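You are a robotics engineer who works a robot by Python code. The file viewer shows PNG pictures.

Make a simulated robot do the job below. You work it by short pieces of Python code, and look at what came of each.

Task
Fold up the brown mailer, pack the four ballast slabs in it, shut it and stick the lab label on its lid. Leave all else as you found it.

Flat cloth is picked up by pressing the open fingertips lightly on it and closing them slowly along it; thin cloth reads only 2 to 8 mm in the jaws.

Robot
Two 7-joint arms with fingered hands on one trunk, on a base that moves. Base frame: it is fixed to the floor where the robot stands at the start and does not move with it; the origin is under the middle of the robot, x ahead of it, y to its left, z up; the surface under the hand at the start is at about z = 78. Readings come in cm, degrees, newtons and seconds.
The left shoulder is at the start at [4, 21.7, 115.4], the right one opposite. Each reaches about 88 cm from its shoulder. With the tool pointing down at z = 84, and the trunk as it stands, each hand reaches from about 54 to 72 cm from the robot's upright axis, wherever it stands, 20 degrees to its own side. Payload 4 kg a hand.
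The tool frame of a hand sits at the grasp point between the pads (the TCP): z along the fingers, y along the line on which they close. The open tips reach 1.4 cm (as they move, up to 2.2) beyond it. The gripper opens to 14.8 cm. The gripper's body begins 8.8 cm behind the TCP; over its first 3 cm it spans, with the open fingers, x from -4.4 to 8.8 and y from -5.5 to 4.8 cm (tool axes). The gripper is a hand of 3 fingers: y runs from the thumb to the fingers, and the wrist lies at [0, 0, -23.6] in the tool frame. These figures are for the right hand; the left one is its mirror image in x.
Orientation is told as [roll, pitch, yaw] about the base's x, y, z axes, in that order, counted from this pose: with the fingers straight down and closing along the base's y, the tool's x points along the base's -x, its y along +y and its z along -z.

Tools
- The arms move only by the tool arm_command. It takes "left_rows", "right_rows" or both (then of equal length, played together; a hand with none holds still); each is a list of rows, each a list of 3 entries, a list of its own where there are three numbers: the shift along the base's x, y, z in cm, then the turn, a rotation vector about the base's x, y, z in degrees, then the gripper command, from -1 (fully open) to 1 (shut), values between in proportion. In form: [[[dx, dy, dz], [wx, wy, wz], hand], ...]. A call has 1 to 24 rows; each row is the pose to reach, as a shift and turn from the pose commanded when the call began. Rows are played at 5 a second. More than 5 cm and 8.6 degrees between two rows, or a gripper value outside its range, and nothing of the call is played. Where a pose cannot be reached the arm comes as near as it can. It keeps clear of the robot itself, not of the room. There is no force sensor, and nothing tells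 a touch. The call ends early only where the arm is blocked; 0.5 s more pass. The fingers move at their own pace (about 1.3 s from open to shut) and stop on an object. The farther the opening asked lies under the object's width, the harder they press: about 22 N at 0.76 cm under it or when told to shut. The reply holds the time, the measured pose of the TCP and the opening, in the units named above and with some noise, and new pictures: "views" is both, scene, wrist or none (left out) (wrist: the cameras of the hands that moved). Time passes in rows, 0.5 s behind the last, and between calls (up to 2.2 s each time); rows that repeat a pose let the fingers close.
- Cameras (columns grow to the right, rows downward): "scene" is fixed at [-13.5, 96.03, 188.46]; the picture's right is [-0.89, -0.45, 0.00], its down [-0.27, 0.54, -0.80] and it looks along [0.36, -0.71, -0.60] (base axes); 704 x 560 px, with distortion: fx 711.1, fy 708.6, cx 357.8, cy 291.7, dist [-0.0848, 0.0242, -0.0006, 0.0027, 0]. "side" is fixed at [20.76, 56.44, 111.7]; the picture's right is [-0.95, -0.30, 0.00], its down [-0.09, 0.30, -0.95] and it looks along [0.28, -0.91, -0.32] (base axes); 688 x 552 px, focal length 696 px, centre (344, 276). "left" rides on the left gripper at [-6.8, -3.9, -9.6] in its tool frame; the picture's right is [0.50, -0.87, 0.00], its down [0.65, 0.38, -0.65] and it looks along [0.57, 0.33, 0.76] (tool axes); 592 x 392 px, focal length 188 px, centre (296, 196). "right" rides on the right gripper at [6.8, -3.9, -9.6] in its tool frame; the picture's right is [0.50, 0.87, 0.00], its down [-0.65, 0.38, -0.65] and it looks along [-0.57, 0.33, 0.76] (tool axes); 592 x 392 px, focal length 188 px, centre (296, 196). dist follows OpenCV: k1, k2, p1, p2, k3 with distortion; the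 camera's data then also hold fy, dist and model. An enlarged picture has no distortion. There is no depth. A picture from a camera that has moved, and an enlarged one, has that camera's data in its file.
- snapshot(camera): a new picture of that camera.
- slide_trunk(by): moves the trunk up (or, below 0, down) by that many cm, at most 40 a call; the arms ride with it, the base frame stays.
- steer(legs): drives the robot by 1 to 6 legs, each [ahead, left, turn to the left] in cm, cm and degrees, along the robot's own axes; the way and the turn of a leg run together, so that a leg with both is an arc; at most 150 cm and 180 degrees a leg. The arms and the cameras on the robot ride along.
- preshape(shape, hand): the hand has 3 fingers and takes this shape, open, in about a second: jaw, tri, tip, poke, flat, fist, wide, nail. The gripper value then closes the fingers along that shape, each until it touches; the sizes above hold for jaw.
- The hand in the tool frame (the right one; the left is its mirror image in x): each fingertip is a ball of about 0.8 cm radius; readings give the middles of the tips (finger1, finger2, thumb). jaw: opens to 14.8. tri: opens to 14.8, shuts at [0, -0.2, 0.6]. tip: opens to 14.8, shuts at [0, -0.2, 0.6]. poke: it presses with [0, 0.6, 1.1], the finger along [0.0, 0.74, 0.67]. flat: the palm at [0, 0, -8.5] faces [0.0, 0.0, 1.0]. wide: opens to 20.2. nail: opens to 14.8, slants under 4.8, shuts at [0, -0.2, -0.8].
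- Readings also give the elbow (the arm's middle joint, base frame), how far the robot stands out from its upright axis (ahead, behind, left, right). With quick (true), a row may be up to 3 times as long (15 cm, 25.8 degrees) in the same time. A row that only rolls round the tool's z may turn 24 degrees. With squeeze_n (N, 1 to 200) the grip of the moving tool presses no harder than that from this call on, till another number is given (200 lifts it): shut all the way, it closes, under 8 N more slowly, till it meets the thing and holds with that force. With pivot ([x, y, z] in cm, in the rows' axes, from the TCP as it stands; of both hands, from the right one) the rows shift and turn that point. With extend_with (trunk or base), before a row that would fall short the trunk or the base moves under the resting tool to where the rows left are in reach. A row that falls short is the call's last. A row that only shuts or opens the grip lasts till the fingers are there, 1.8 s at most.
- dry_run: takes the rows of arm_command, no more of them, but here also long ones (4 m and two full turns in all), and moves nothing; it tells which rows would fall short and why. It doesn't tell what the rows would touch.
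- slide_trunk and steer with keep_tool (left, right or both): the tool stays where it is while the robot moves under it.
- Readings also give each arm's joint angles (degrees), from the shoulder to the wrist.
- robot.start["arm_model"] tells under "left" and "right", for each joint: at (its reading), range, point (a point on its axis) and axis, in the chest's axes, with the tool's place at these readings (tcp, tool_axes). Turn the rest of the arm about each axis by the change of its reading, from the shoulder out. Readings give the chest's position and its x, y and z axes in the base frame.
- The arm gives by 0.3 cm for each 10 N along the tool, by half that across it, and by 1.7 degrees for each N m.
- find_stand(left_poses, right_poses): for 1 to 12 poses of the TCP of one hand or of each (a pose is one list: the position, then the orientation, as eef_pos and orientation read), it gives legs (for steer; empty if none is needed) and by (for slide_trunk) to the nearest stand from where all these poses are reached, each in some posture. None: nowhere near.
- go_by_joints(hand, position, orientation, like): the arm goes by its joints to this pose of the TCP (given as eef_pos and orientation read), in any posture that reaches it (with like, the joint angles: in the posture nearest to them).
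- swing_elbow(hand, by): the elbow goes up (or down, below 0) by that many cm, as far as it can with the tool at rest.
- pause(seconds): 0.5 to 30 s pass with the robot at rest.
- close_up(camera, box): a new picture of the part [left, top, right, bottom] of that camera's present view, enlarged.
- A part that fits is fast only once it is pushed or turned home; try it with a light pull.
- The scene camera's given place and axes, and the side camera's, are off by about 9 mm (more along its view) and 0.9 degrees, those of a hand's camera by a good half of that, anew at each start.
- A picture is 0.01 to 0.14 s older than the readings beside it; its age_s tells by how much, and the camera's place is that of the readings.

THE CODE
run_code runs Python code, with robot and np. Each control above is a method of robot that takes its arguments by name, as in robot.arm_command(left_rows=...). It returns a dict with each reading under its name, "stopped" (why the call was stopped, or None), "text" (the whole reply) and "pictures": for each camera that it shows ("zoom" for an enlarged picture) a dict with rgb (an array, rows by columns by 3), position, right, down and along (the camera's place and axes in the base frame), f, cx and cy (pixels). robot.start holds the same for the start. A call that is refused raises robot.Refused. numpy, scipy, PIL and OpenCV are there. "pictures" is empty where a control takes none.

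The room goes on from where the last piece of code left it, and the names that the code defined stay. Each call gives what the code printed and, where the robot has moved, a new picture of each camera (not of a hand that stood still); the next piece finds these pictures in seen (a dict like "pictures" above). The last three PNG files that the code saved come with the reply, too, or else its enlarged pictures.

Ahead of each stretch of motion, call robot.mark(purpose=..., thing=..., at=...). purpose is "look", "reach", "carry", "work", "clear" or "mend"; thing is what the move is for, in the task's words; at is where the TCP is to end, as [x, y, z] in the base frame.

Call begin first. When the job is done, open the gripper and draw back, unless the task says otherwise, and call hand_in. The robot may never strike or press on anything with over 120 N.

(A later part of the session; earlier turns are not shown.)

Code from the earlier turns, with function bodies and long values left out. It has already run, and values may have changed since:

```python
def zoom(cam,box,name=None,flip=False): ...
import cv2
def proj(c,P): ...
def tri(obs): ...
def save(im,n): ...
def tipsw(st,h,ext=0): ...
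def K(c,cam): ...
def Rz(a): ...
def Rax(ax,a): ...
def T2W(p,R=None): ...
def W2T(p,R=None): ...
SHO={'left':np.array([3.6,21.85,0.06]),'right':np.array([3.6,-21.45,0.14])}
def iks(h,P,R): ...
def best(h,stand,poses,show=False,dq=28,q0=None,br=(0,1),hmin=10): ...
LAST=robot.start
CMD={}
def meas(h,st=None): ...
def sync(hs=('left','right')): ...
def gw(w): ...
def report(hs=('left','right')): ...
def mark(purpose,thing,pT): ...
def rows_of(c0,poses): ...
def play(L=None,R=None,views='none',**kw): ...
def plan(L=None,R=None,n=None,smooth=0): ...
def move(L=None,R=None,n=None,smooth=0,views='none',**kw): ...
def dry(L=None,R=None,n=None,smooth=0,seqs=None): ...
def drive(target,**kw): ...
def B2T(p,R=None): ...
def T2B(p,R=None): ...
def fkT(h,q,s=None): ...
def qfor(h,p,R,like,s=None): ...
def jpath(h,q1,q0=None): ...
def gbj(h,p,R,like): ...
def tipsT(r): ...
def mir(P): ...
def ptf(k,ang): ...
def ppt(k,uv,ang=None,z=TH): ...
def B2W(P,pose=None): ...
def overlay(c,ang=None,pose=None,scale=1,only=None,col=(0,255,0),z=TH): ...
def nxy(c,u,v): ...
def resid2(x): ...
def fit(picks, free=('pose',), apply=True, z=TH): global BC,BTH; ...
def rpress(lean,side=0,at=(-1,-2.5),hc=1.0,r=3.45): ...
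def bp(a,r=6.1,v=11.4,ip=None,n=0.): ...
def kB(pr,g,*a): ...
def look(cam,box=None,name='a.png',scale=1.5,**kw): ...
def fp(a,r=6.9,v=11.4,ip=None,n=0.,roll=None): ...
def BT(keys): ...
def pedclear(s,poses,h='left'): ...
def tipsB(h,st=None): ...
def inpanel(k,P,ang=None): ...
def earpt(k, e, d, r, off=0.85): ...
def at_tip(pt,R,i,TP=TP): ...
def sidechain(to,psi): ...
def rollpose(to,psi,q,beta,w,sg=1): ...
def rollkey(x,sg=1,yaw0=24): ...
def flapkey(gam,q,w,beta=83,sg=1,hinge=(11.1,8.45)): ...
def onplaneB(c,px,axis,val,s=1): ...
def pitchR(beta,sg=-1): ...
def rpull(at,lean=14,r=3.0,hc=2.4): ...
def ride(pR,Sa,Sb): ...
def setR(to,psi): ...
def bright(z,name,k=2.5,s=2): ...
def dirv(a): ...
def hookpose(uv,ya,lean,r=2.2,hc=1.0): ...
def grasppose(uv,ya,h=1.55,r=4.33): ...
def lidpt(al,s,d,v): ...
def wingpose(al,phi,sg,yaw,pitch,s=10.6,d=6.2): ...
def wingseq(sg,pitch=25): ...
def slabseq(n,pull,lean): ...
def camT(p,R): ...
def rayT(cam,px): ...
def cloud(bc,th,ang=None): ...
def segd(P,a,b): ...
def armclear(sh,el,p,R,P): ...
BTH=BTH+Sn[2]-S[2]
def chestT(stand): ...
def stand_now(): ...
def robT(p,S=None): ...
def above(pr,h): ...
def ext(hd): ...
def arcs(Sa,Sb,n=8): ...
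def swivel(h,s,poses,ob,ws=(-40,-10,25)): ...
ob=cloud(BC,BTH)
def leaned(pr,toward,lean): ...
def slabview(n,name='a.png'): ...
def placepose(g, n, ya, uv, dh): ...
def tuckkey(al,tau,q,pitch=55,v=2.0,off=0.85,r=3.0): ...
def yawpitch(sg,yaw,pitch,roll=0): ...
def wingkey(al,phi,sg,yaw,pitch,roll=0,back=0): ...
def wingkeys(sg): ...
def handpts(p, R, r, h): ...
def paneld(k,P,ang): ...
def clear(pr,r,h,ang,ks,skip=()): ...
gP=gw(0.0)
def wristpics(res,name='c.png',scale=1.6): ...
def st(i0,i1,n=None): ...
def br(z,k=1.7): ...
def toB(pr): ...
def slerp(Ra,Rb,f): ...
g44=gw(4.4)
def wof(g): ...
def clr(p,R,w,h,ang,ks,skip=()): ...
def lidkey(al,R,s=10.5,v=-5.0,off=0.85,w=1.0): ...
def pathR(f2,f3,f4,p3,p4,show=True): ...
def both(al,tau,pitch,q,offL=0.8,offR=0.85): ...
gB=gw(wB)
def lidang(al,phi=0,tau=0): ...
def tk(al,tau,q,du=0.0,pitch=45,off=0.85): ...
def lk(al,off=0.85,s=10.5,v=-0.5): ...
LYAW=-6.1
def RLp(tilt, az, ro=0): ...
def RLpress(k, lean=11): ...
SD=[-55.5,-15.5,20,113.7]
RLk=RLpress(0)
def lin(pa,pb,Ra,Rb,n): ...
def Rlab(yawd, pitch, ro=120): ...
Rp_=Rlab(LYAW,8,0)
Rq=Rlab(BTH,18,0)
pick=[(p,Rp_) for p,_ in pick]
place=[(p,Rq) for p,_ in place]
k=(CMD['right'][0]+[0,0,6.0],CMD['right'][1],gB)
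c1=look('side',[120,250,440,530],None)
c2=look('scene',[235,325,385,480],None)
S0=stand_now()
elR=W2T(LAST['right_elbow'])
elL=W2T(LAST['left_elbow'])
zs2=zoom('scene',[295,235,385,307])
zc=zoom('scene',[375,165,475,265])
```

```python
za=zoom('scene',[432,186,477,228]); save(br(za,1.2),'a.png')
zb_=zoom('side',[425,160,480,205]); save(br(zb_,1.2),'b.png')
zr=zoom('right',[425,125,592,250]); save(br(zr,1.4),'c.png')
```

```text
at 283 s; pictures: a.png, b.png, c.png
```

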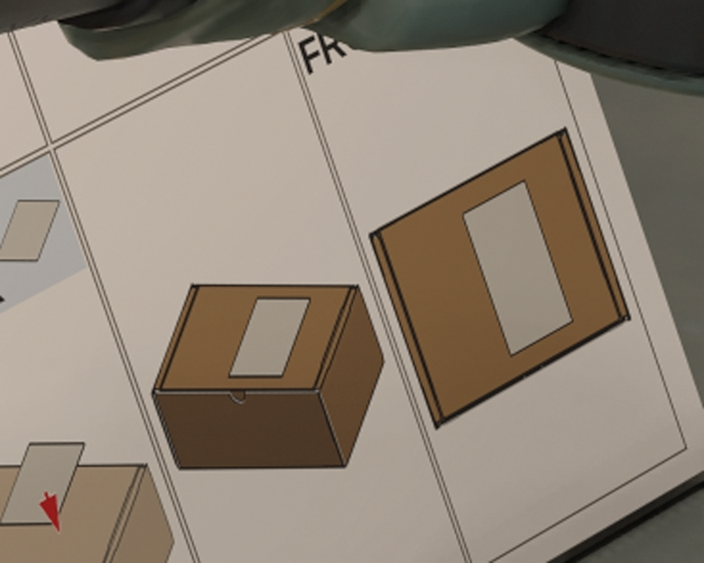

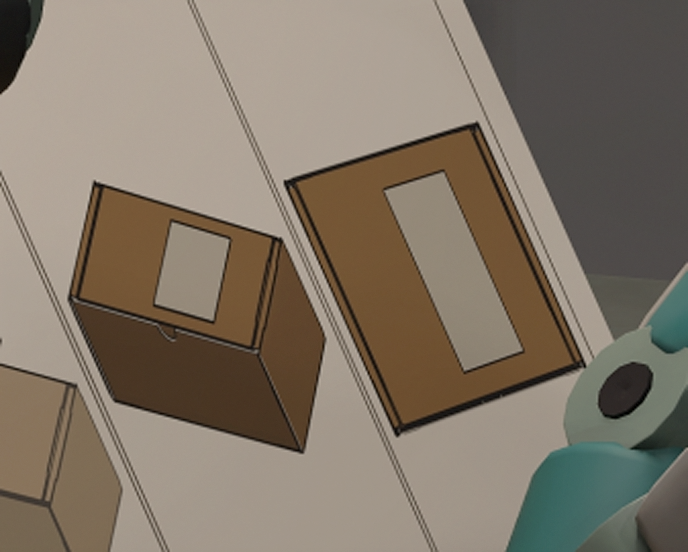

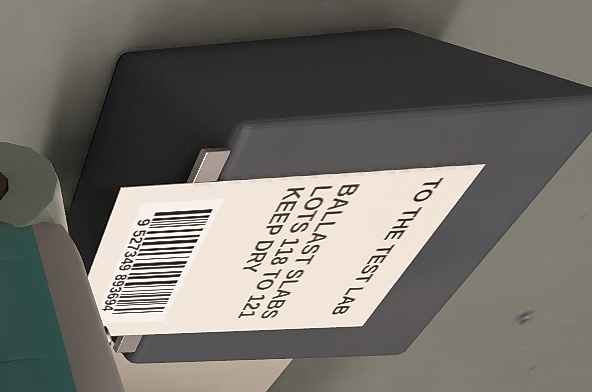

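```python
def spot(box,lab):
    Hm=cv2.getPerspectiveTransform(np.float32(box),np.float32([[7.8,11.85],[7.8,-11.85],[-7.8,-11.85],[-7.8,11.85]]))
    Q=cv2.perspectiveTransform(np.float32([lab]),Hm)[0]; print(Q.round(2).tolist(),'centre',Q.mean(0).round(2))
spot([(370,235),(566,128),(629,319),(437,428)],[(464,214),(525,181),(573,321),(512,356)])
spot([(286,182),(478,123),(585,366),(398,436)],[(384,189),(444,170),(524,351),(464,372)])
cs=K(zs2,'scene'); cr=K(zr,'right'); zd=zoom('side',[230,190,370,290]); cd=K(zd,'side'); save(br(zd,1.4),'a.png')
zl=zoom('left',[80,0,230,100]); cl=K(zl,'left'); save(br(zl,1.6),'b.png')
for a,b in (((191,200),(486,164)),((341,110),(362,326)),((443,325),(120,187))):
    P,e=tri([(cs,*a),(cr,*b)]); print(W2T(P).round(2),np.round(e,2))
```

```text
[[5.75, 1.6399999856948853], [5.71999979019165, -5.760000228881836], [-5.730000019073486, -5.889999866485596], [-5.769999980926514, 1.6699999570846558]] centre [-0.01 -2.09]
[[5.760000228881836, 1.7899999618530273], [5.760000228881836, -5.699999809265137], [-5.739999771118164, -5.730000019073486], [-5.690000057220459, 1.8600000143051147]] centre [ 0.02 -1.95]
[ 26.25 -23.16   7.69] [0.01 0.01]
[ 25.34 -30.51   7.82] [0.01 0.01]
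[ 15.01 -22.08   7.6 ] [0.02 0.02]
at 283 s; pictures: a.png, b.png
```

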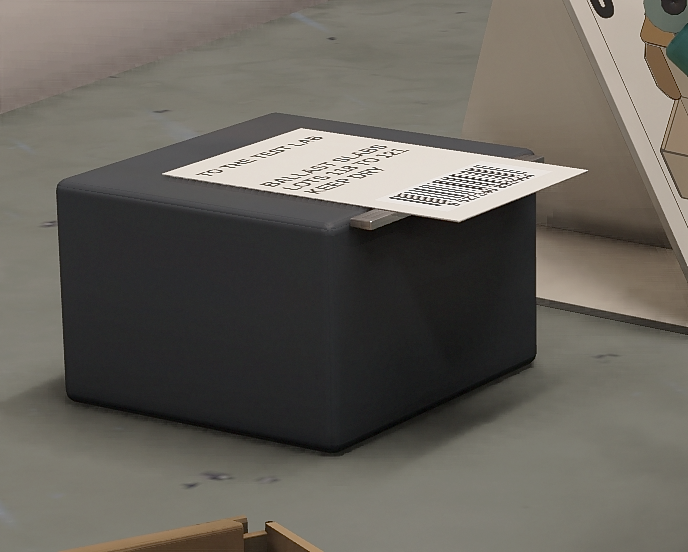

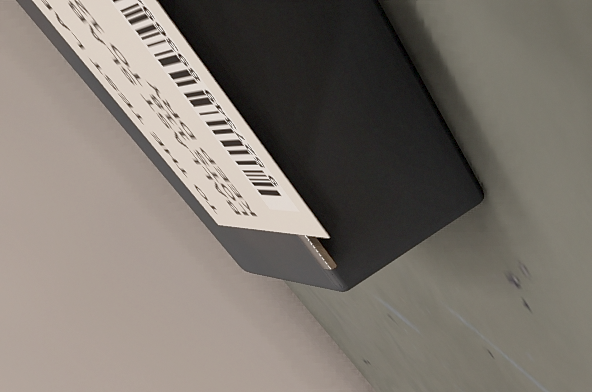

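```python
obs=[[(cs,191,200),(cd,162,174),(cr,486,164),(cl,220,226)],[(cs,341,110),(cd,301,128),(cr,362,326)],[(cs,591,229),(cd,588,170)],[(cs,443,325),(cd,458,221),(cr,120,187),(cl,329,238)]]
LC=[]
for o in obs:
    P,e=tri(o); LC.append(W2T(P)); print(W2T(P).round(2),np.round(e,2))
LC=np.array(LC); print([round(np.linalg.norm(LC[i]-LC[(i+1)%4]),2) for i in range(4)])
for o in ([(cs,363,316),(cd,370,226),(cr,203,150)],[(cs,328,494),(cd,333,454),(cr,122,53)]):
    P,e=tri(o); print('bar/foot',W2T(P).round(2),np.round(e,2))
LN=(LC[2]+LC[3])/2; d_=(LC[0]+LC[1])/2-LN; LYAW=np.degrees(np.arctan2(d_[1],d_[0])); print(LN,LYAW,d_)
```

```text
[ 26.28 -23.15   7.64] [0.04 0.02 0.05 0.07]
[ 25.54 -30.72   7.64] [0.03 0.02 0.02]
[ 14.2  -29.54   7.65] [0.01 0.01]
[ 14.97 -22.02   7.63] [0.03 0.01 0.04 0.05]
[np.float64(7.6), np.float64(11.4), np.float64(7.56), np.float64(11.36)]
bar/foot [ 17.59 -21.19   7.38] [0.04 0.02 0.03]
bar/foot [ 18.66 -20.44   0.12] [0.03 0.03 0.04]
[ 14.59 -25.78   7.64] -5.8568247408632566 [11.32 -1.16  0.  ]
at 283 s; pictures: none, as the robot has not moved
```

```python
dL=Rz(LYAW)@np.array([1.,0,0]); Rp_=Rlab(LYAW,8,0)
PCl=np.array([0,-0.27,0.55])
ppinch=LN+1.2*dL-Rp_@PCl
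gA=gw(3.6)
pr0,Rr0=CMD['right']; pl0,Rl0=CMD['left']
preP=ppinch-4.0*dL
# roll the long way while pitching up
def dirR(pitch): return Rlab(LYAW,pitch,0)
Rrel=dirR(90).T@Rr0; roll0=np.degrees(np.arctan2(Rrel[1,0],Rrel[0,0]))%360; print('roll0',roll0)
tilt0=Rr0@(dirR(90)@Rax([0,0,1],roll0)).T
KR=[]
for f in np.linspace(0,1,11)[1:]:
    pit=90-82*f**1.35
    Rk=slerp(tilt0,np.eye(3),min(1,f*2))@dirR(pit)@Rax([0,0,1],roll0*(1-f))
    p=pr0+(preP-pr0)*np.array([f**1.3,f**0.8,f**2.6])
    KR.append((p,Rk,gB+(gA-gB)*f))
Lw=B2T(np.array([5,6,19.]),RLk); gLp=gw(3.6)
KL=[(np.array([-13,-4,17.]),slerp(Rl0,Lw[1],0.2),g44),(np.array([-9,12,20.]),slerp(Rl0,Lw[1],0.65),gLp),(Lw[0],Lw[1],gLp)]
_,r=plan(None,KR); l,_=plan(KL,None,smooth=1.5,n=22); print(len(l),len(r))
s_=stand_now()
print(best('right',s_,[x[:2] for x in r],br=(1,3),show=4,dq=35,q0=np.array(LAST['right_joint angles'])))
print(best('left',s_,[x[:2] for x in l],br=(1,3),show=4,dq=35,q0=np.array(LAST['left_joint angles'])))
l=l+[l[-1]]*(len(r)-len(l))
def body(p,R,w,h): return handpts(p,R,(w+1.6)/2,h)+[(p-zz*R[:,2],5.8) for zz in (11,16,21,24)]
for (a,b) in list(zip(l,r))[::3]+[(l[-1],r[-1])]:
    Lp=body(a[0],a[1],4,'left'); Rp=body(b[0],b[1],3.6,'right')
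    print(b[0].round(1),'LR %.1f'%min(np.linalg.norm(x-y)-ra-rb for x,ra in Lp for y,rb in Rp),'Rmin h %.1f'%min(x[2]-ra for x,ra in Rp),'Lmin h %.1f'%min(x[2]-ra for x,ra in Lp),'cam',Rp[18][0].round(1))
dry(seqs=(l,r))
```

```text
roll0 216.73046855418357
22 32
0 [  0.6 -14.9  16. ] [ 105.   37. -107.   93.  131.  -90.  137.] m 33 el [-10. -43.  43.]
4 [  1.4 -17.   15.9] [  96.   40.  -93.   99.  123. -104.  120.] m 41 el [ -9. -45.  39.]
8 [  2.6 -18.6  15.7] [  95.   42.  -93.  105.  113. -105.   97.] m 39 el [-10. -46.  38.]
12 [  3.9 -20.   15.1] [  89.   44.  -87.  112.  102. -113.   77.] m 32 el [-10. -47.  36.]
16 [  5.3 -21.2  14.3] [  72.   43.  -71.  117.   92. -130.   55.] m 27 el [-11. -47.  28.]
20 [  6.8 -22.4  13. ] [  54.   40.  -56.  121.   71. -137.   21.] m 23 el [-14. -47.  20.]
24 [  8.4 -23.6  11.3] [  60.   46.  -77.  121.   49. -121.   -2.] m 23 el [-14. -49.  23.]
28 [ 10.1 -24.7   9.1] [  67.   45. -100.  115.   32. -118.  -15.] m 29 el [-13. -49.  25.]
31 [ 11.2 -25.4   7.4] [  67.   43. -110.  109.   23. -119.  -23.] m 35 el [-12. -48.  24.]
22.78304438066143
0 [-11.3 -13.7  13.7] [ 101.  -12. -109.  116.   91. -113.  162.] m 10 el [-23.   8.  42.]
4 [-12.6  -3.8  16.9] [  88.   13.  -89.  129.   92. -121.  118.] m 15 el [-27.  23.  35.]
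8 [-11.2   3.3  18.4] [  78.   25.  -70.  124.  102. -122.   69.] m 20 el [-31.  29.  30.]
12 [-9.5 10.1 19.6] [  91.   33.  -81.  111.  110. -104.   22.] m 33 el [-34.  33.  37.]
16 [-6.6 17.6 19.6] [  93.   32.  -82.   93.  119. -111.  -18.] m 45 el [-34.  33.  38.]
20 [-3.3 25.4 19.1] [  93.   28.  -83.   72.  119. -118.  -56.] m 45 el [-32.  31.  38.]
21 [-2.8 26.5 19. ] [  93.   27.  -83.   68.  119. -119.  -62.] m 45 el [-32.  30.  38.]
10.365331029774946
[  0.6 -14.9  16. ] LR 6.7 Rmin h 14.4 Lmin h 10.6 cam [ 2.1 -7.6 27.4]
[  1.2 -16.6  16. ] LR 7.6 Rmin h 14.5 Lmin h 13.4 cam [-1.4 -9.  27. ]
[  2.  -17.8  15.8] LR 9.2 Rmin h 14.1 Lmin h 15.2 cam [ -4.6 -11.2  25.8]
[  2.9 -18.9  15.6] LR 13.1 Rmin h 13.6 Lmin h 16.5 cam [ -7.  -14.1  23.7]
[  3.9 -20.   15.1] LR 19.8 Rmin h 13.2 Lmin h 17.8 cam [ -8.1 -17.7  21.3]
[  4.9 -20.9  14.5] LR 23.7 Rmin h 12.3 Lmin h 17.9 cam [ -8.  -21.5  18.9]
[  6.1 -21.8  13.7] LR 29.0 Rmin h 11.0 Lmin h 17.6 cam [ -6.8 -25.4  16.9]
[  7.2 -22.8  12.6] LR 34.2 Rmin h 9.5 Lmin h 17.4 cam [ -4.8 -28.6  15.5]
[  8.4 -23.6  11.3] LR 35.8 Rmin h 7.6 Lmin h 17.4 cam [ -2.6 -30.9  14.7]
[  9.7 -24.5   9.7] LR 37.5 Rmin h 5.8 Lmin h 17.4 cam [ -0.8 -32.   14.1]
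[ 11.  -25.3   7.8] LR 39.4 Rmin h 3.9 Lmin h 17.4 cam [  0.4 -31.9  13.4]
[ 11.2 -25.4   7.4] LR 39.8 Rmin h 3.2 Lmin h 17.4 cam [  0.6 -31.9  13.2]
32 rows; every row is in reach
left fingertips at the last pose, as now bent (base frame): [[40.5, 12.2, 96.1], [44.4, 8.8, 96.2], [45.3, 13.8, 97.0]]
right fingertips at the last pose, as now bent (base frame): [[49.3, -43.9, 84.3], [50.1, -40.4, 84.2], [50.1, -42.2, 87.4]]
at 283 s; pictures: scene, side
```

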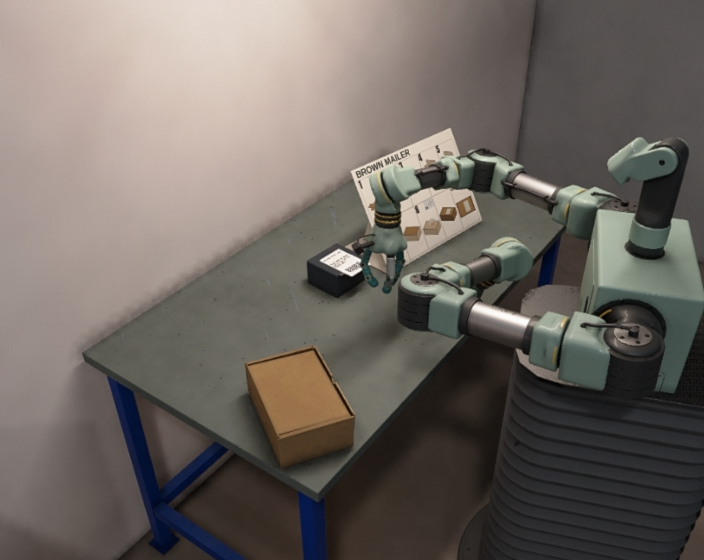

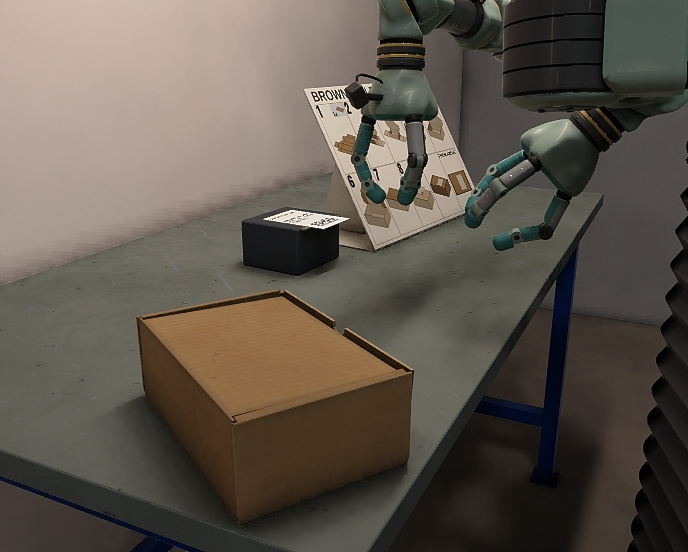

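```python
mark('reach','lab label',r[-1][0])
res=play(l,r,views='both'); report()
def labover(c,C,scale=1.5,extra=()):
    im=cv2.resize(br(c['rgb'],1.3),None,fx=scale,fy=scale,interpolation=cv2.INTER_CUBIC)
    for Q,col in [(C,(0,200,0))]+list(extra):
        P=np.array([T2W(x) for x in Q]); P=np.concatenate([np.linspace(a,b,8) for a,b in zip(P,np.roll(P,-1,0))]); uv=proj(c,P)*scale-0.5
        for a,b in zip(uv[:-1],uv[1:]):
            if np.abs(a).max()<6000 and np.abs(b).max()<6000: cv2.line(im,tuple(int(x) for x in a*16),tuple(int(x) for x in b*16),col,1,cv2.LINE_AA,4)
    return im
cr=K(zoom('right',[170,50,420,270]),'right'); save(labover(cr,LC),'a.png')
cd=K(zoom('side',[230,150,470,300]),'side'); save(labover(cd,LC,1.3),'b.png')
print(np.array([W2T(t) for t in tipsw(LAST,'right')]).round(2))
```

```text
t 291.5 stopped None
left T [-3.   26.49 19.11] off [-0.2   0.01  0.11] [-0.08  0.05  0.27] w 3.67 q [  82.   24.  -59.   70.  116. -142.  -50.] tips [[-2.31, 1.28, 0.53], [2.3, 1.31, 0.61], [0.0, -2.54, 0.64]]
right T [ 11.06 -25.27   7.5 ] off [-0.16  0.16  0.05] [-0.29  0.13  0.17] w 3.51 q [  65.   44. -105.  110.   21. -119.  -26.] tips [[2.22, 1.27, 0.57], [-2.21, 1.29, 0.68], [-0.01, -2.59, 0.63]]
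[[ 11.22 -27.52   6.17]
 [ 11.77 -23.13   6.12]
 [ 12.05 -25.34   9.98]]
at 291 s; pictures: scene, right, left, side, a.png, b.png
```

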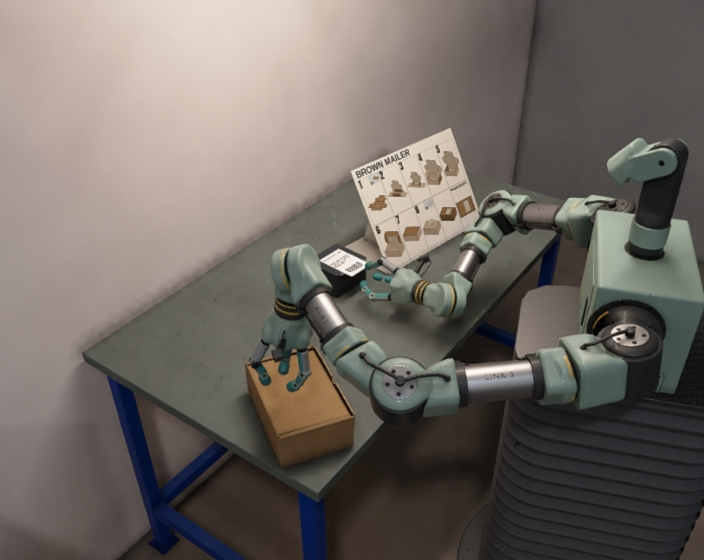

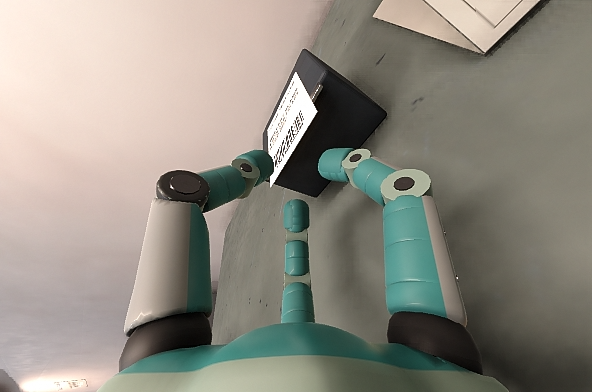

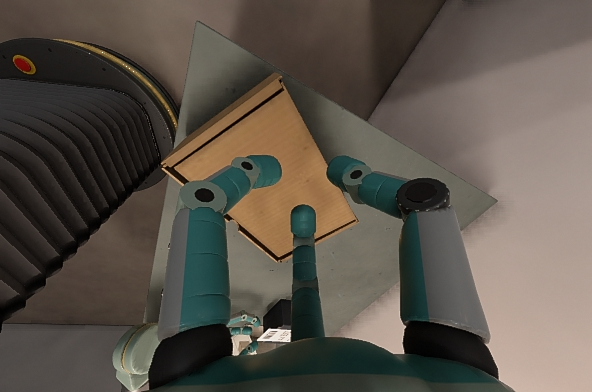

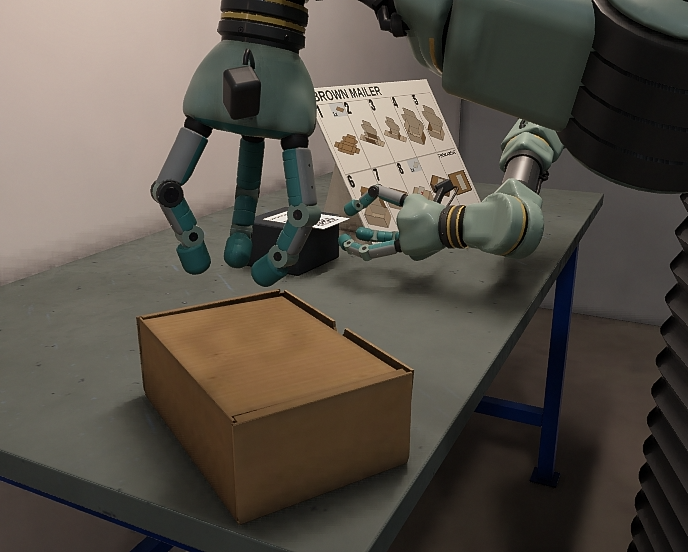

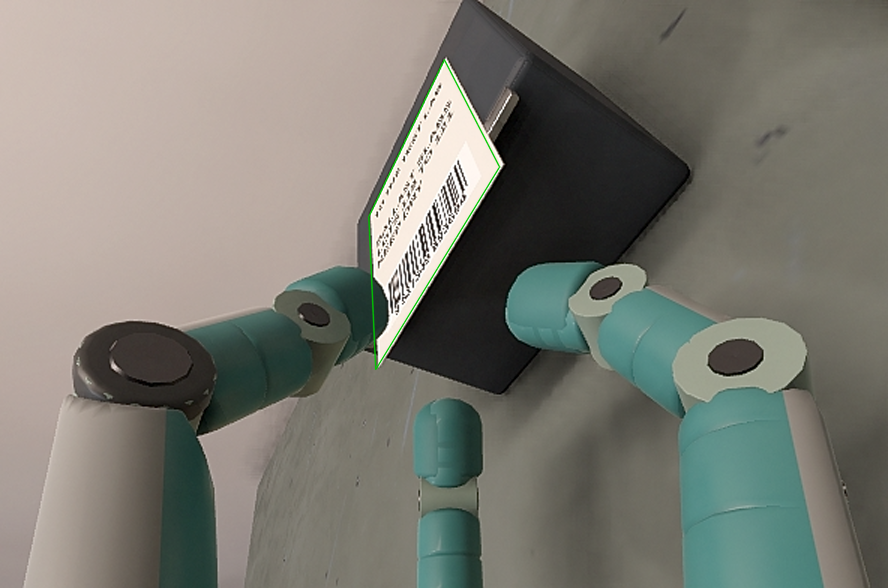

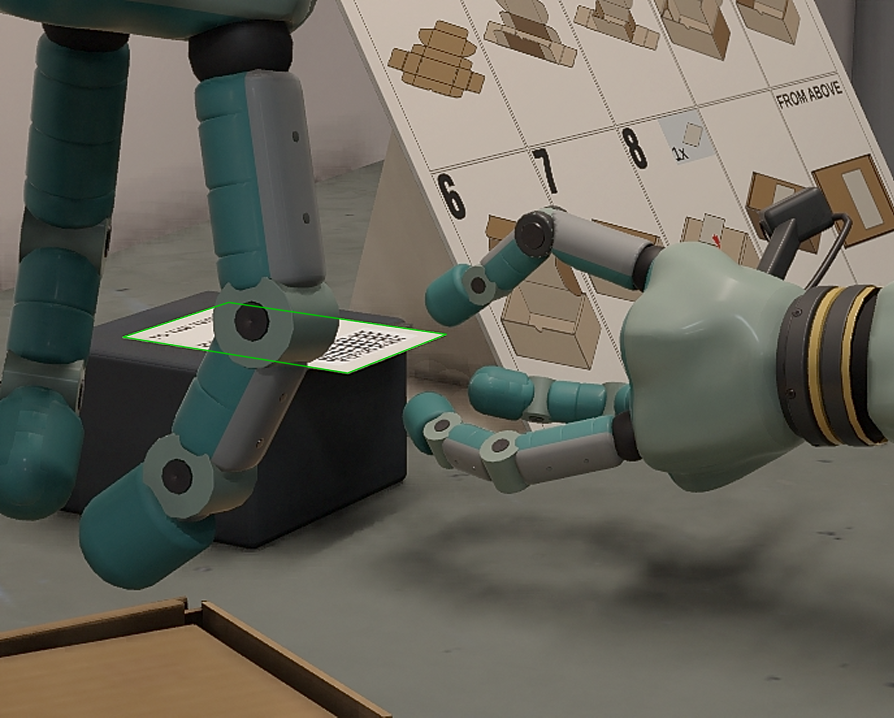

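```python
pp=ppinch+[0.05,-0.1,0]
mark('reach','lab label',pp)
_,r=plan(None,[(pp,Rp_,gA)],n=3); r=r+[(pp,Rp_,gP)]
res=play(None,r,views='both'); report(('right',))
cr=K(zoom('right',[170,30,420,250]),'right'); save(labover(cr,LC),'a.png')
cd=K(zoom('side',[270,170,410,280]),'side'); save(labover(cd,LC,1.3),'b.png')
cs=K(zoom('scene',[300,235,400,315]),'scene'); save(labover(cs,LC,1.3),'c.png')
print(np.array([W2T(t) for t in tipsw(LAST,'right')]).round(2))
```

```text
t 294.2 stopped None
right T [ 15.18 -25.96   7.52] off [-0.07 -0.02  0.07] [-0.2   0.02 -0.03] w 0.02 q [  69.   43. -109.  102.   19. -109.  -27.] tips [[0.45, 0.33, 0.53], [-0.48, 0.42, 0.65], [0.01, -0.61, 0.51]]
[[ 15.61 -26.45   7.12]
 [ 15.82 -25.54   7.01]
 [ 15.77 -26.02   8.05]]
at 294 s; pictures: scene, right, side, a.png, b.png, c.png
```

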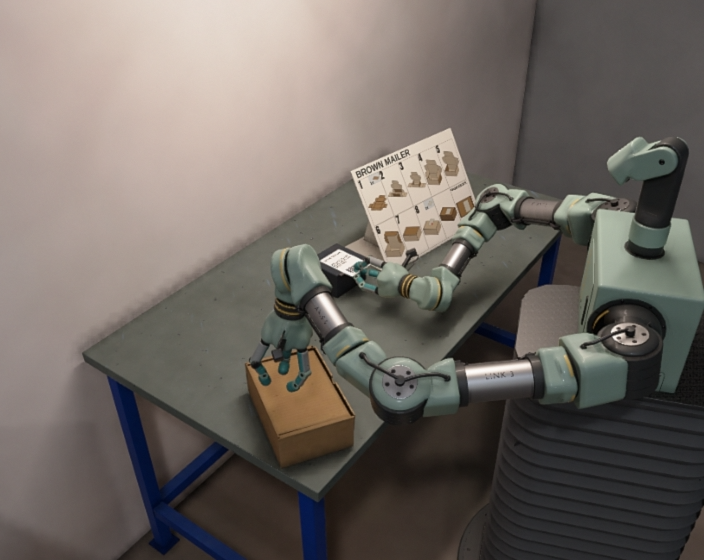

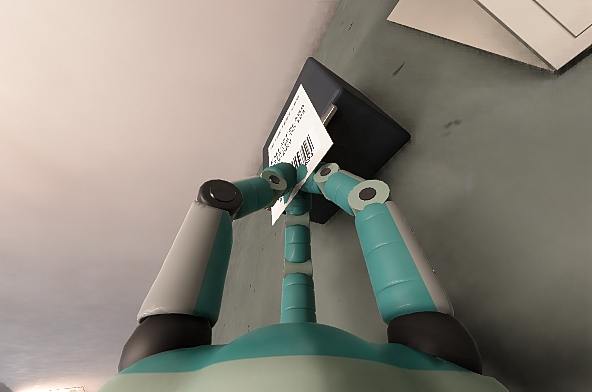

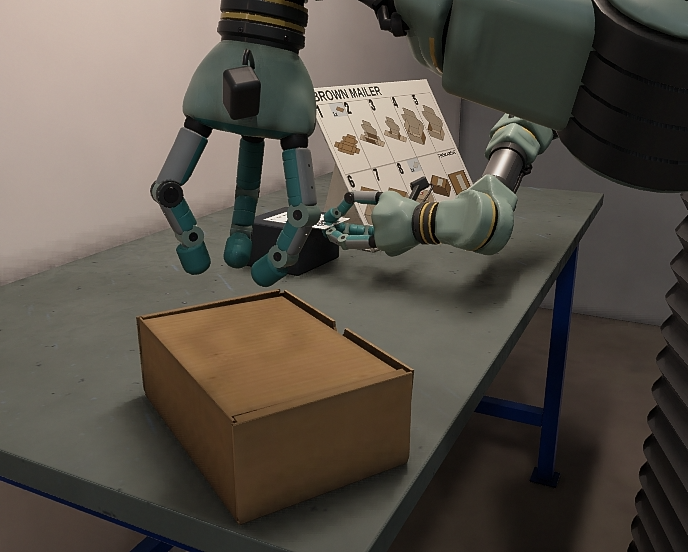

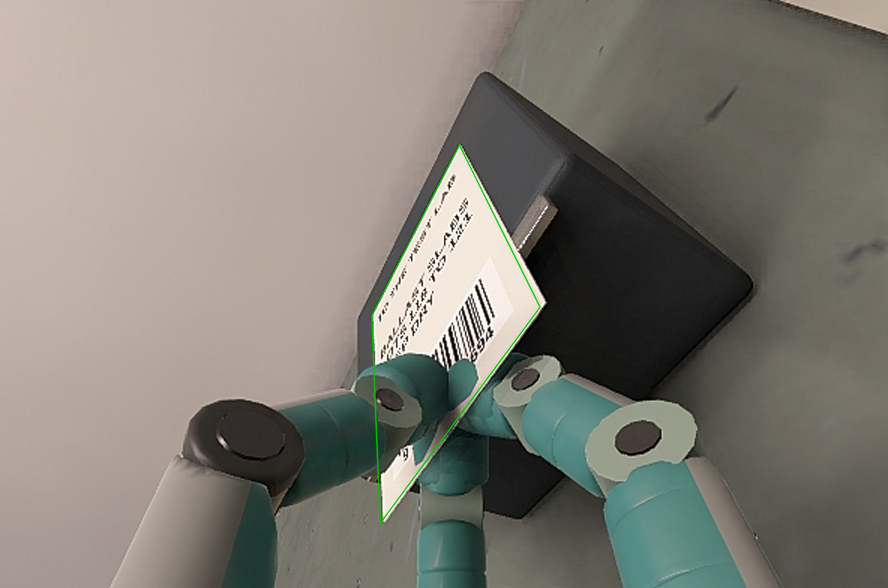

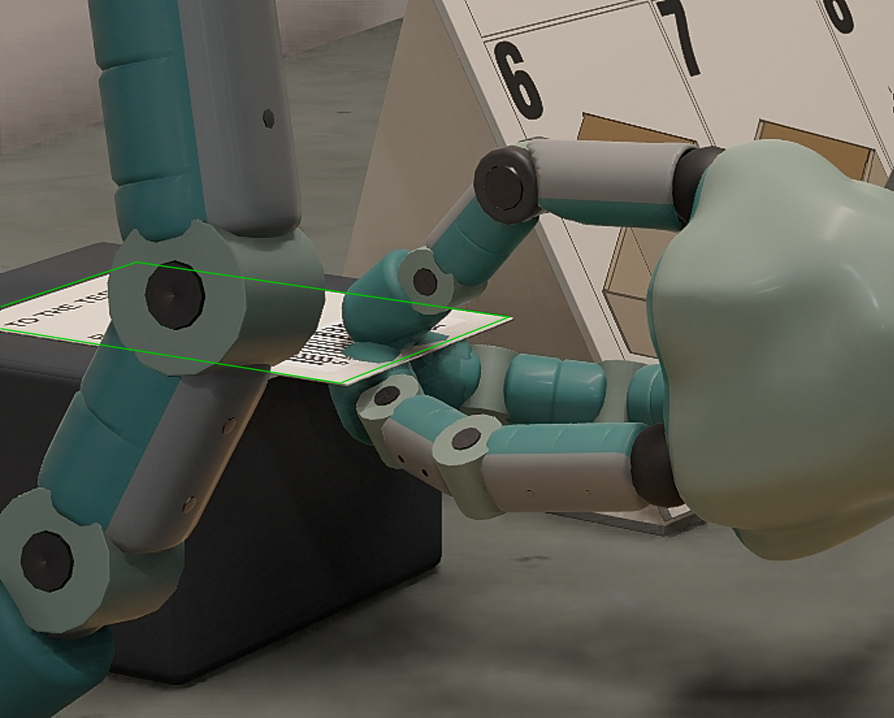

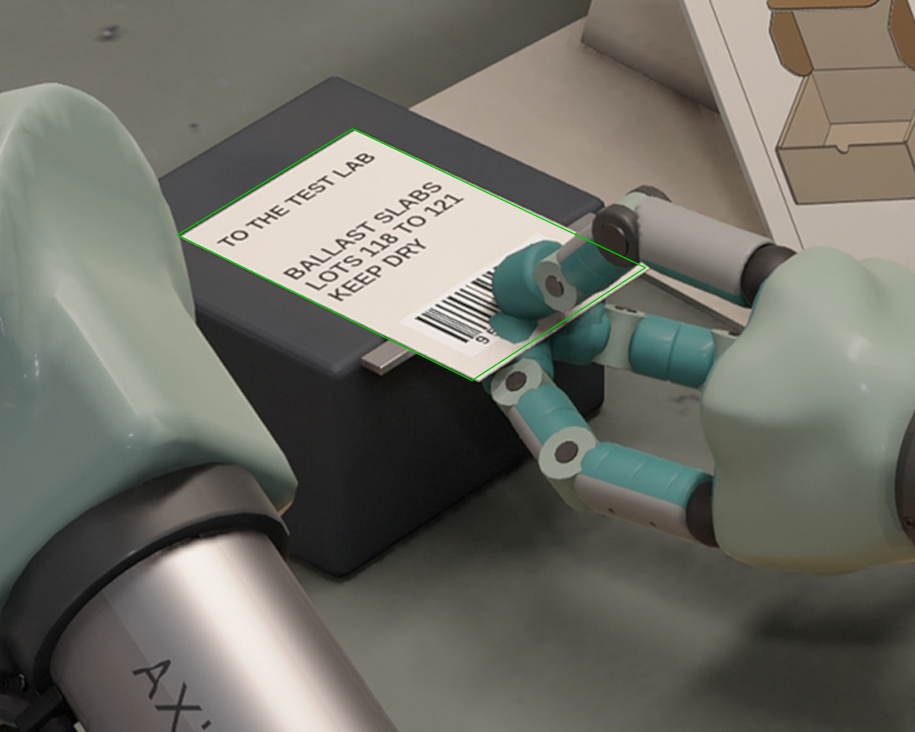

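```python
LCt=(LC-meas('right')[0])@meas('right')[1]   # label corners in the tool frame
KR=[(pp-1.0*dL+[0,0,0.45],Rp_,gP),(pp-2.5*dL+[0,0,1.6],Rp_,gP),(pp-4*dL+[0,0,4.0],Rp_,gP)]
mark('carry','lab label',KR[-1][0])
res=move(None,KR,n=5,views='both'); report(('right',))
def labnow(): p,R=meas('right'); return p+LCt@R.T
cr=K(zoom('right',[170,30,420,250]),'right'); save(labover(cr,labnow()),'a.png')
cd=K(zoom('side',[250,150,410,280]),'side'); save(labover(cd,labnow(),1.3),'b.png')
cs=K(zoom('scene',[300,230,410,315]),'scene'); save(labover(cs,labnow(),1.3),'c.png')
```

```text
t 295.8 stopped None
right T [ 11.1  -25.5   11.53] off [-0.17  0.03  0.08] [-0.19  0.12 -0.03] w 0.02 q [  69.   46. -104.  115.   26. -121.  -28.] tips [[0.45, 0.33, 0.53], [-0.48, 0.42, 0.65], [0.01, -0.61, 0.51]]
at 296 s; pictures: scene, right, side, a.png, b.png, c.png
```

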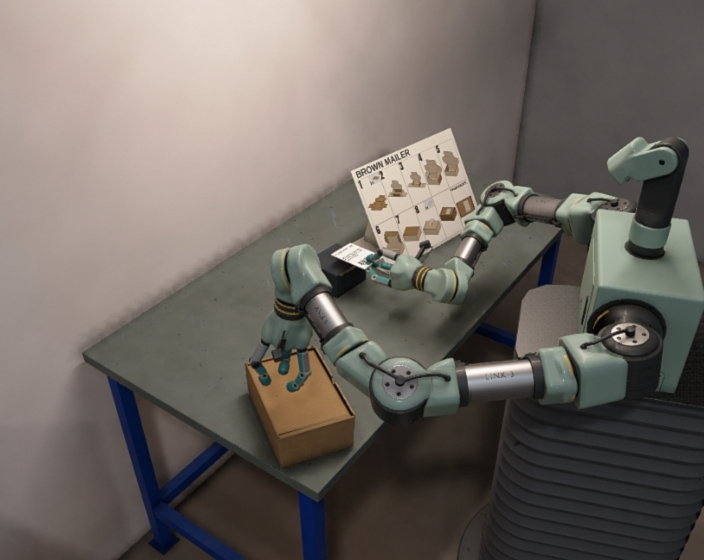

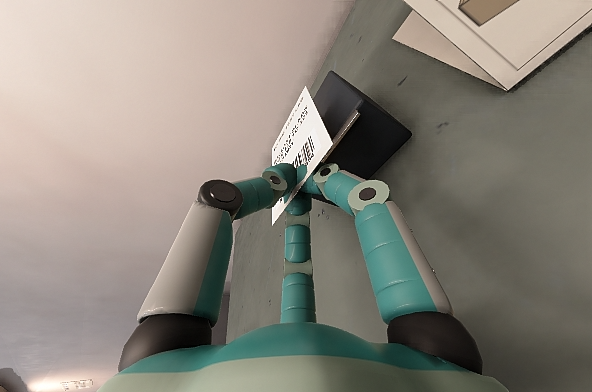

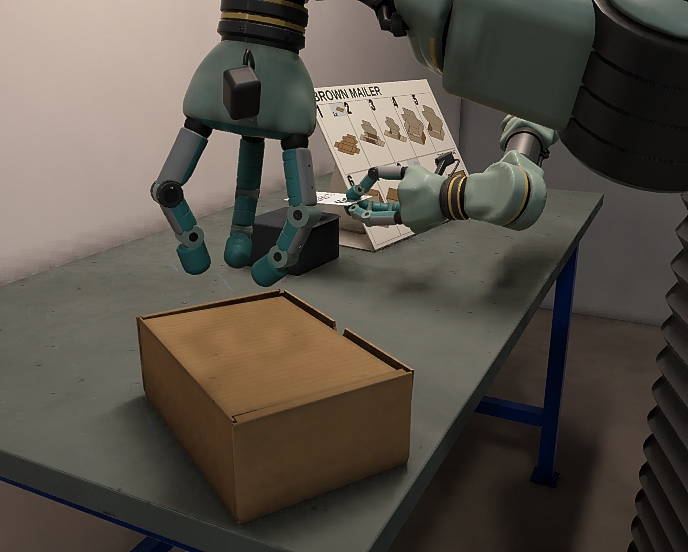

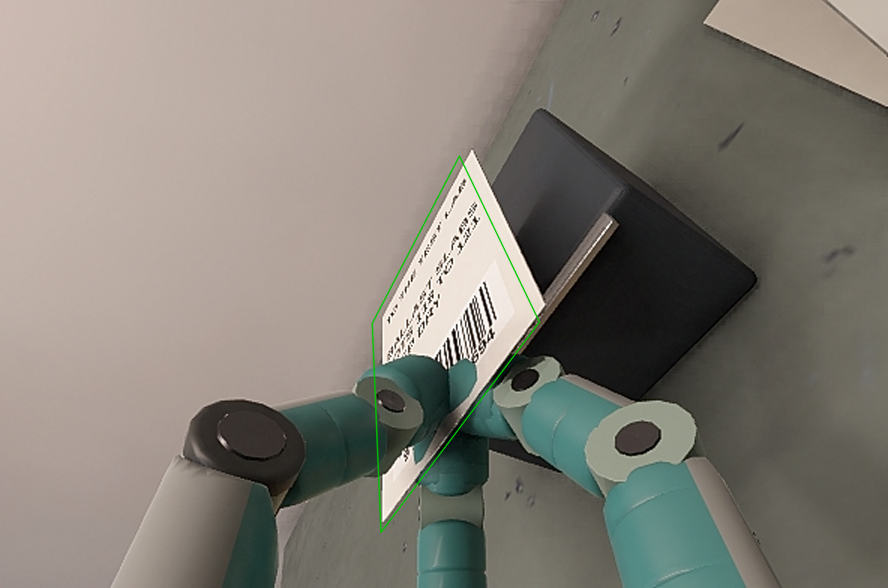

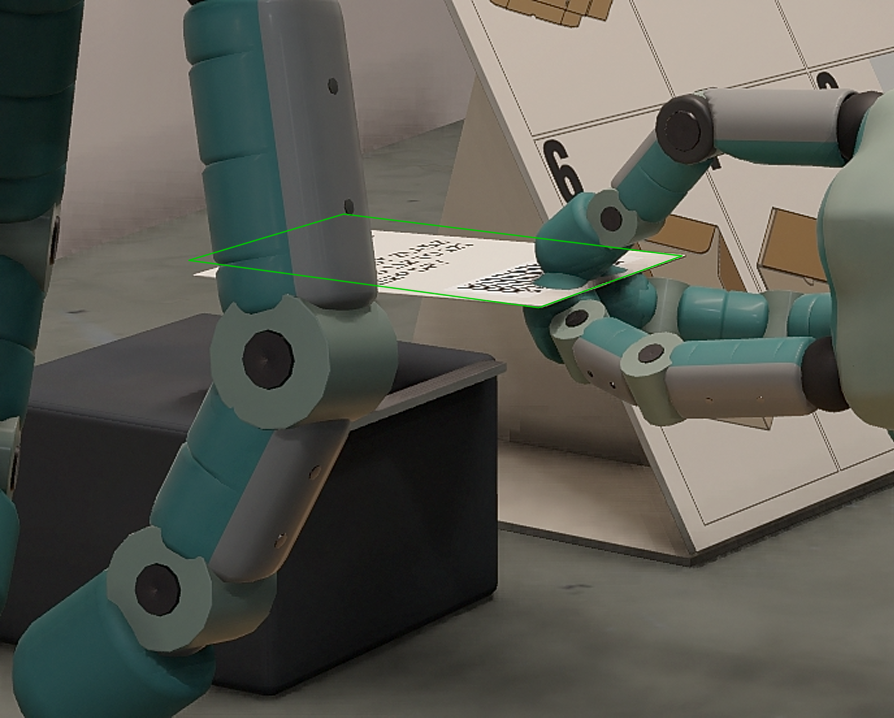

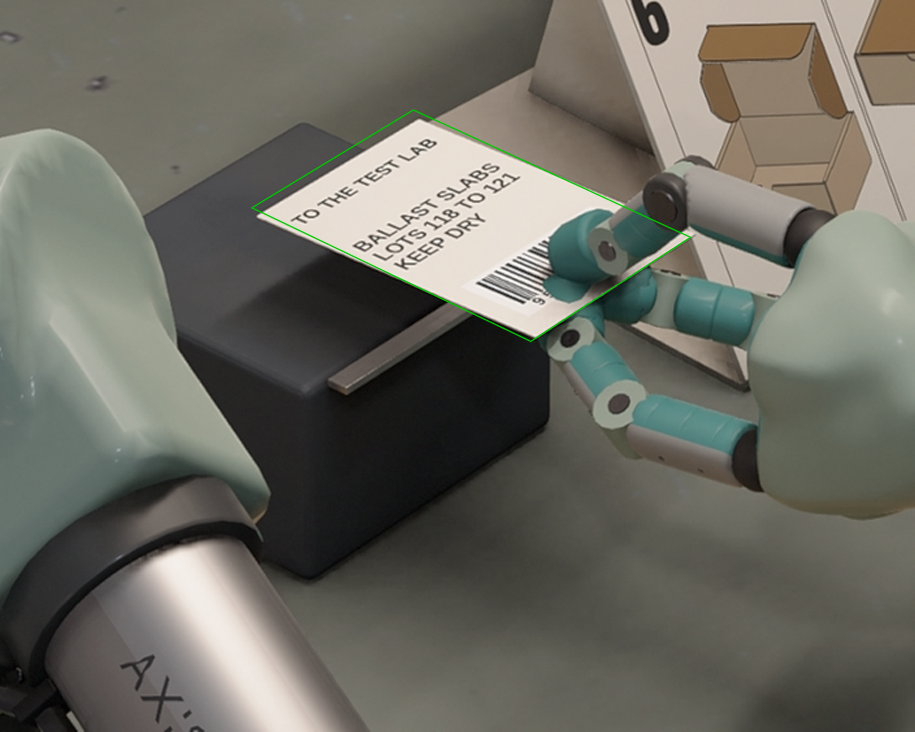

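```python
A_=[(382,318),(472,150),(546,306),(383,524)]; S_=[(257,215),(419,120),(693,236),(535,338)]
Q=[]
for a,b in zip(A_,S_):
    P,e=tri([(cr,a[0]/1.5,a[1]/1.5),(cs,b[0]/1.3,b[1]/1.3)]); Q.append(W2T(P)); print(W2T(P).round(2),np.round(e,2))
Q=np.array(Q); print((Q-labnow()).round(2))
p,R=meas('right'); print(((Q-p)@R).round(2), LCt.round(2))
```

```text
[ 22.27 -23.04  11.25] [0.08 0.08]
[ 21.45 -30.59  11.22] [0.11 0.11]
[ 10.23 -29.36  11.6 ] [0.07 0.07]
[ 10.93 -21.81  11.66] [0.05 0.05]
[[ 0.08 -0.34 -0.38]
 [ 0.01 -0.33 -0.41]
 [ 0.12 -0.28 -0.06]
 [ 0.05 -0.25  0.02]]
[[-3.59 -1.27 10.79]
 [ 4.   -1.2  10.76]
 [ 3.93  0.01 -0.47]
 [-3.65 -0.06 -0.56]] [[-3.92 -1.63 10.62]
 [ 3.68 -1.61 10.66]
 [ 3.66 -0.03 -0.63]
 [-3.9  -0.03 -0.63]]
at 296 s; pictures: none, as the robot has not moved
```

```python
LCt=np.array([[-3.7,-1.22,10.72],[3.88,-1.22,10.72],[3.88,0,-0.6],[-3.7,0,-0.6]])
c1=look('side',[120,270,430,450],None); c2=look('scene',[235,335,365,445],None); c3=look('left',[140,55,400,275],None)
save(cv2.resize(br(c1['rgb'],1.6),None,fx=1.5,fy=1.5,interpolation=cv2.INTER_CUBIC),'a.png'); save(cv2.resize(br(c2['rgb'],1.6),None,fx=1.5,fy=1.5,interpolation=cv2.INTER_CUBIC),'b.png'); save(cv2.resize(br(c3['rgb'],1.3),None,fx=1.5,fy=1.5,interpolation=cv2.INTER_CUBIC),'c.png')
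```

```text
at 296 s; pictures: a.png, b.png, c.png
```

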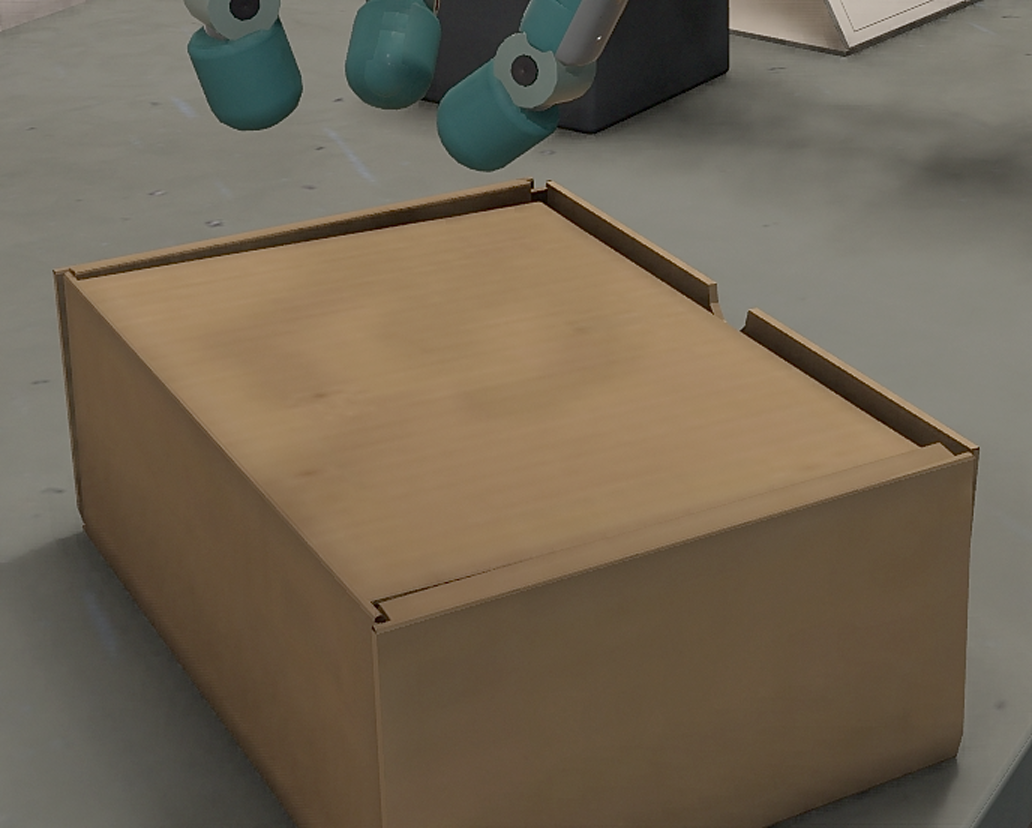

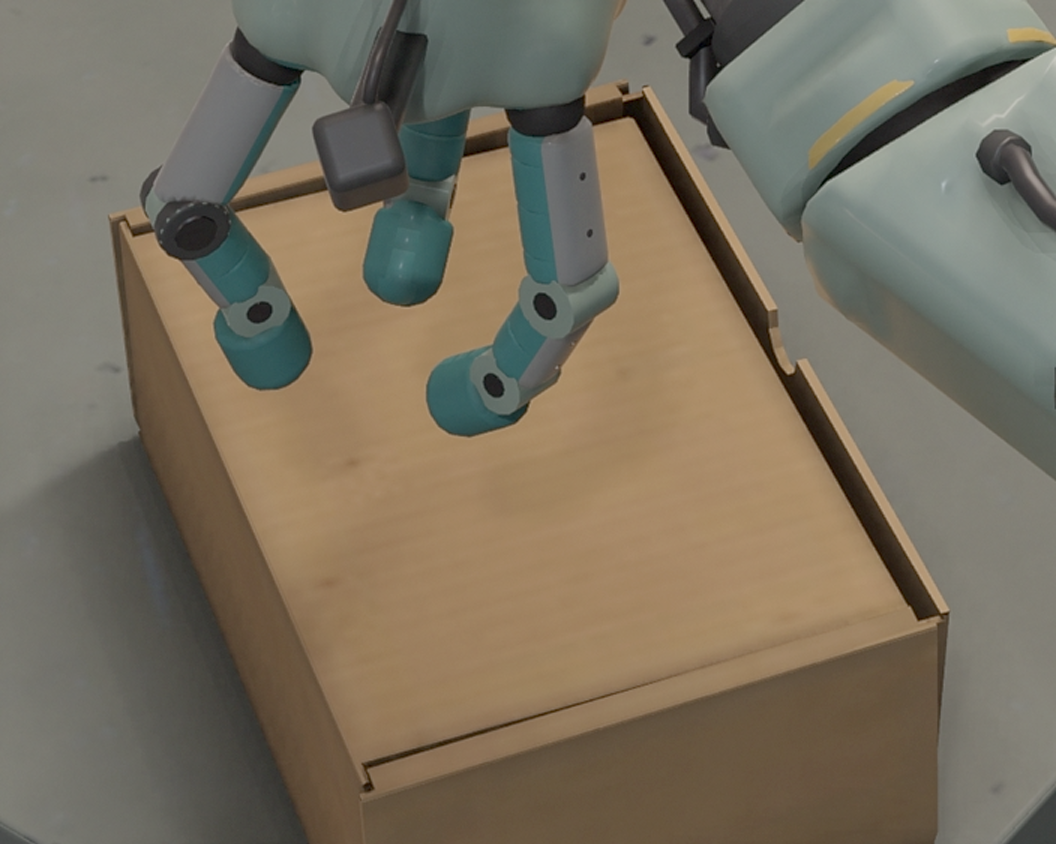

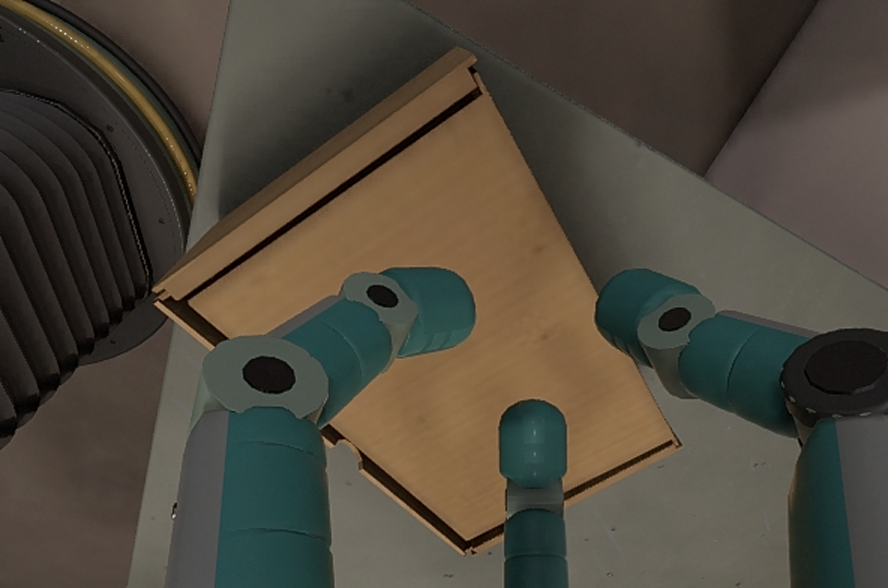

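```python
def T3(*o): 
    P,e=tri([(c,u/1.5,v/1.5) for c,u,v in o]); return T2B(W2T(P)).round(2),np.round(e,2)
print('front right',T3((c1,541,202),(c2,633,117),(c3,468,541)))
print('back right',T3((c1,74,279),(c2,129,236),(c3,676,438)))
print('back left',T3((c1,367,603),(c2,358,766),(c3,483,96)))
print('mark1',T3((c1,318,395),(c2,351,462)))
print('mark2',T3((c1,308,471),(c2,328,582),(c3,540,250)))
print('mark3',T3((c1,581,329),(c2,625,371),(c3,420,421)))
print('F top left',T3((c1,979,449),(c2,949,613),(c3,154,303)),'F top right',T3((c1,549,181),(c2,647,87),(c3,465,555)))
print('oL back',T3((c1,376,630),(c2,364,798),(c3,476,58)))
```

```text
front right (array([ -7.49, -11.23,   7.86]), array([0.19, 0.16, 0.3 ]))
back right (array([  7.79, -10.57,   8.83]), array([0.16, 0.11, 0.25]))
back left (array([ 7.59, 10.47,  8.28]), array([0.14, 0.12, 0.2 ]))
mark1 (array([4.53, 0.29, 8.53]), array([0., 0.]))
mark2 (array([6.48, 4.17, 8.51]), array([0.15, 0.14, 0.26]))
mark3 (array([-3.59, -0.83,  8.06]), array([0.12, 0.09, 0.17]))
F top left (array([-8.39, 11.2 ,  8.11]), array([0.16, 0.05, 0.14])) F top right (array([ -8.18, -11.91,   8.25]), array([0.16, 0.16, 0.27]))
oL back (array([ 7.9 , 11.63,  8.34]), array([0.15, 0.17, 0.31]))
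at 296 s; pictures: none, as the robot has not moved
```

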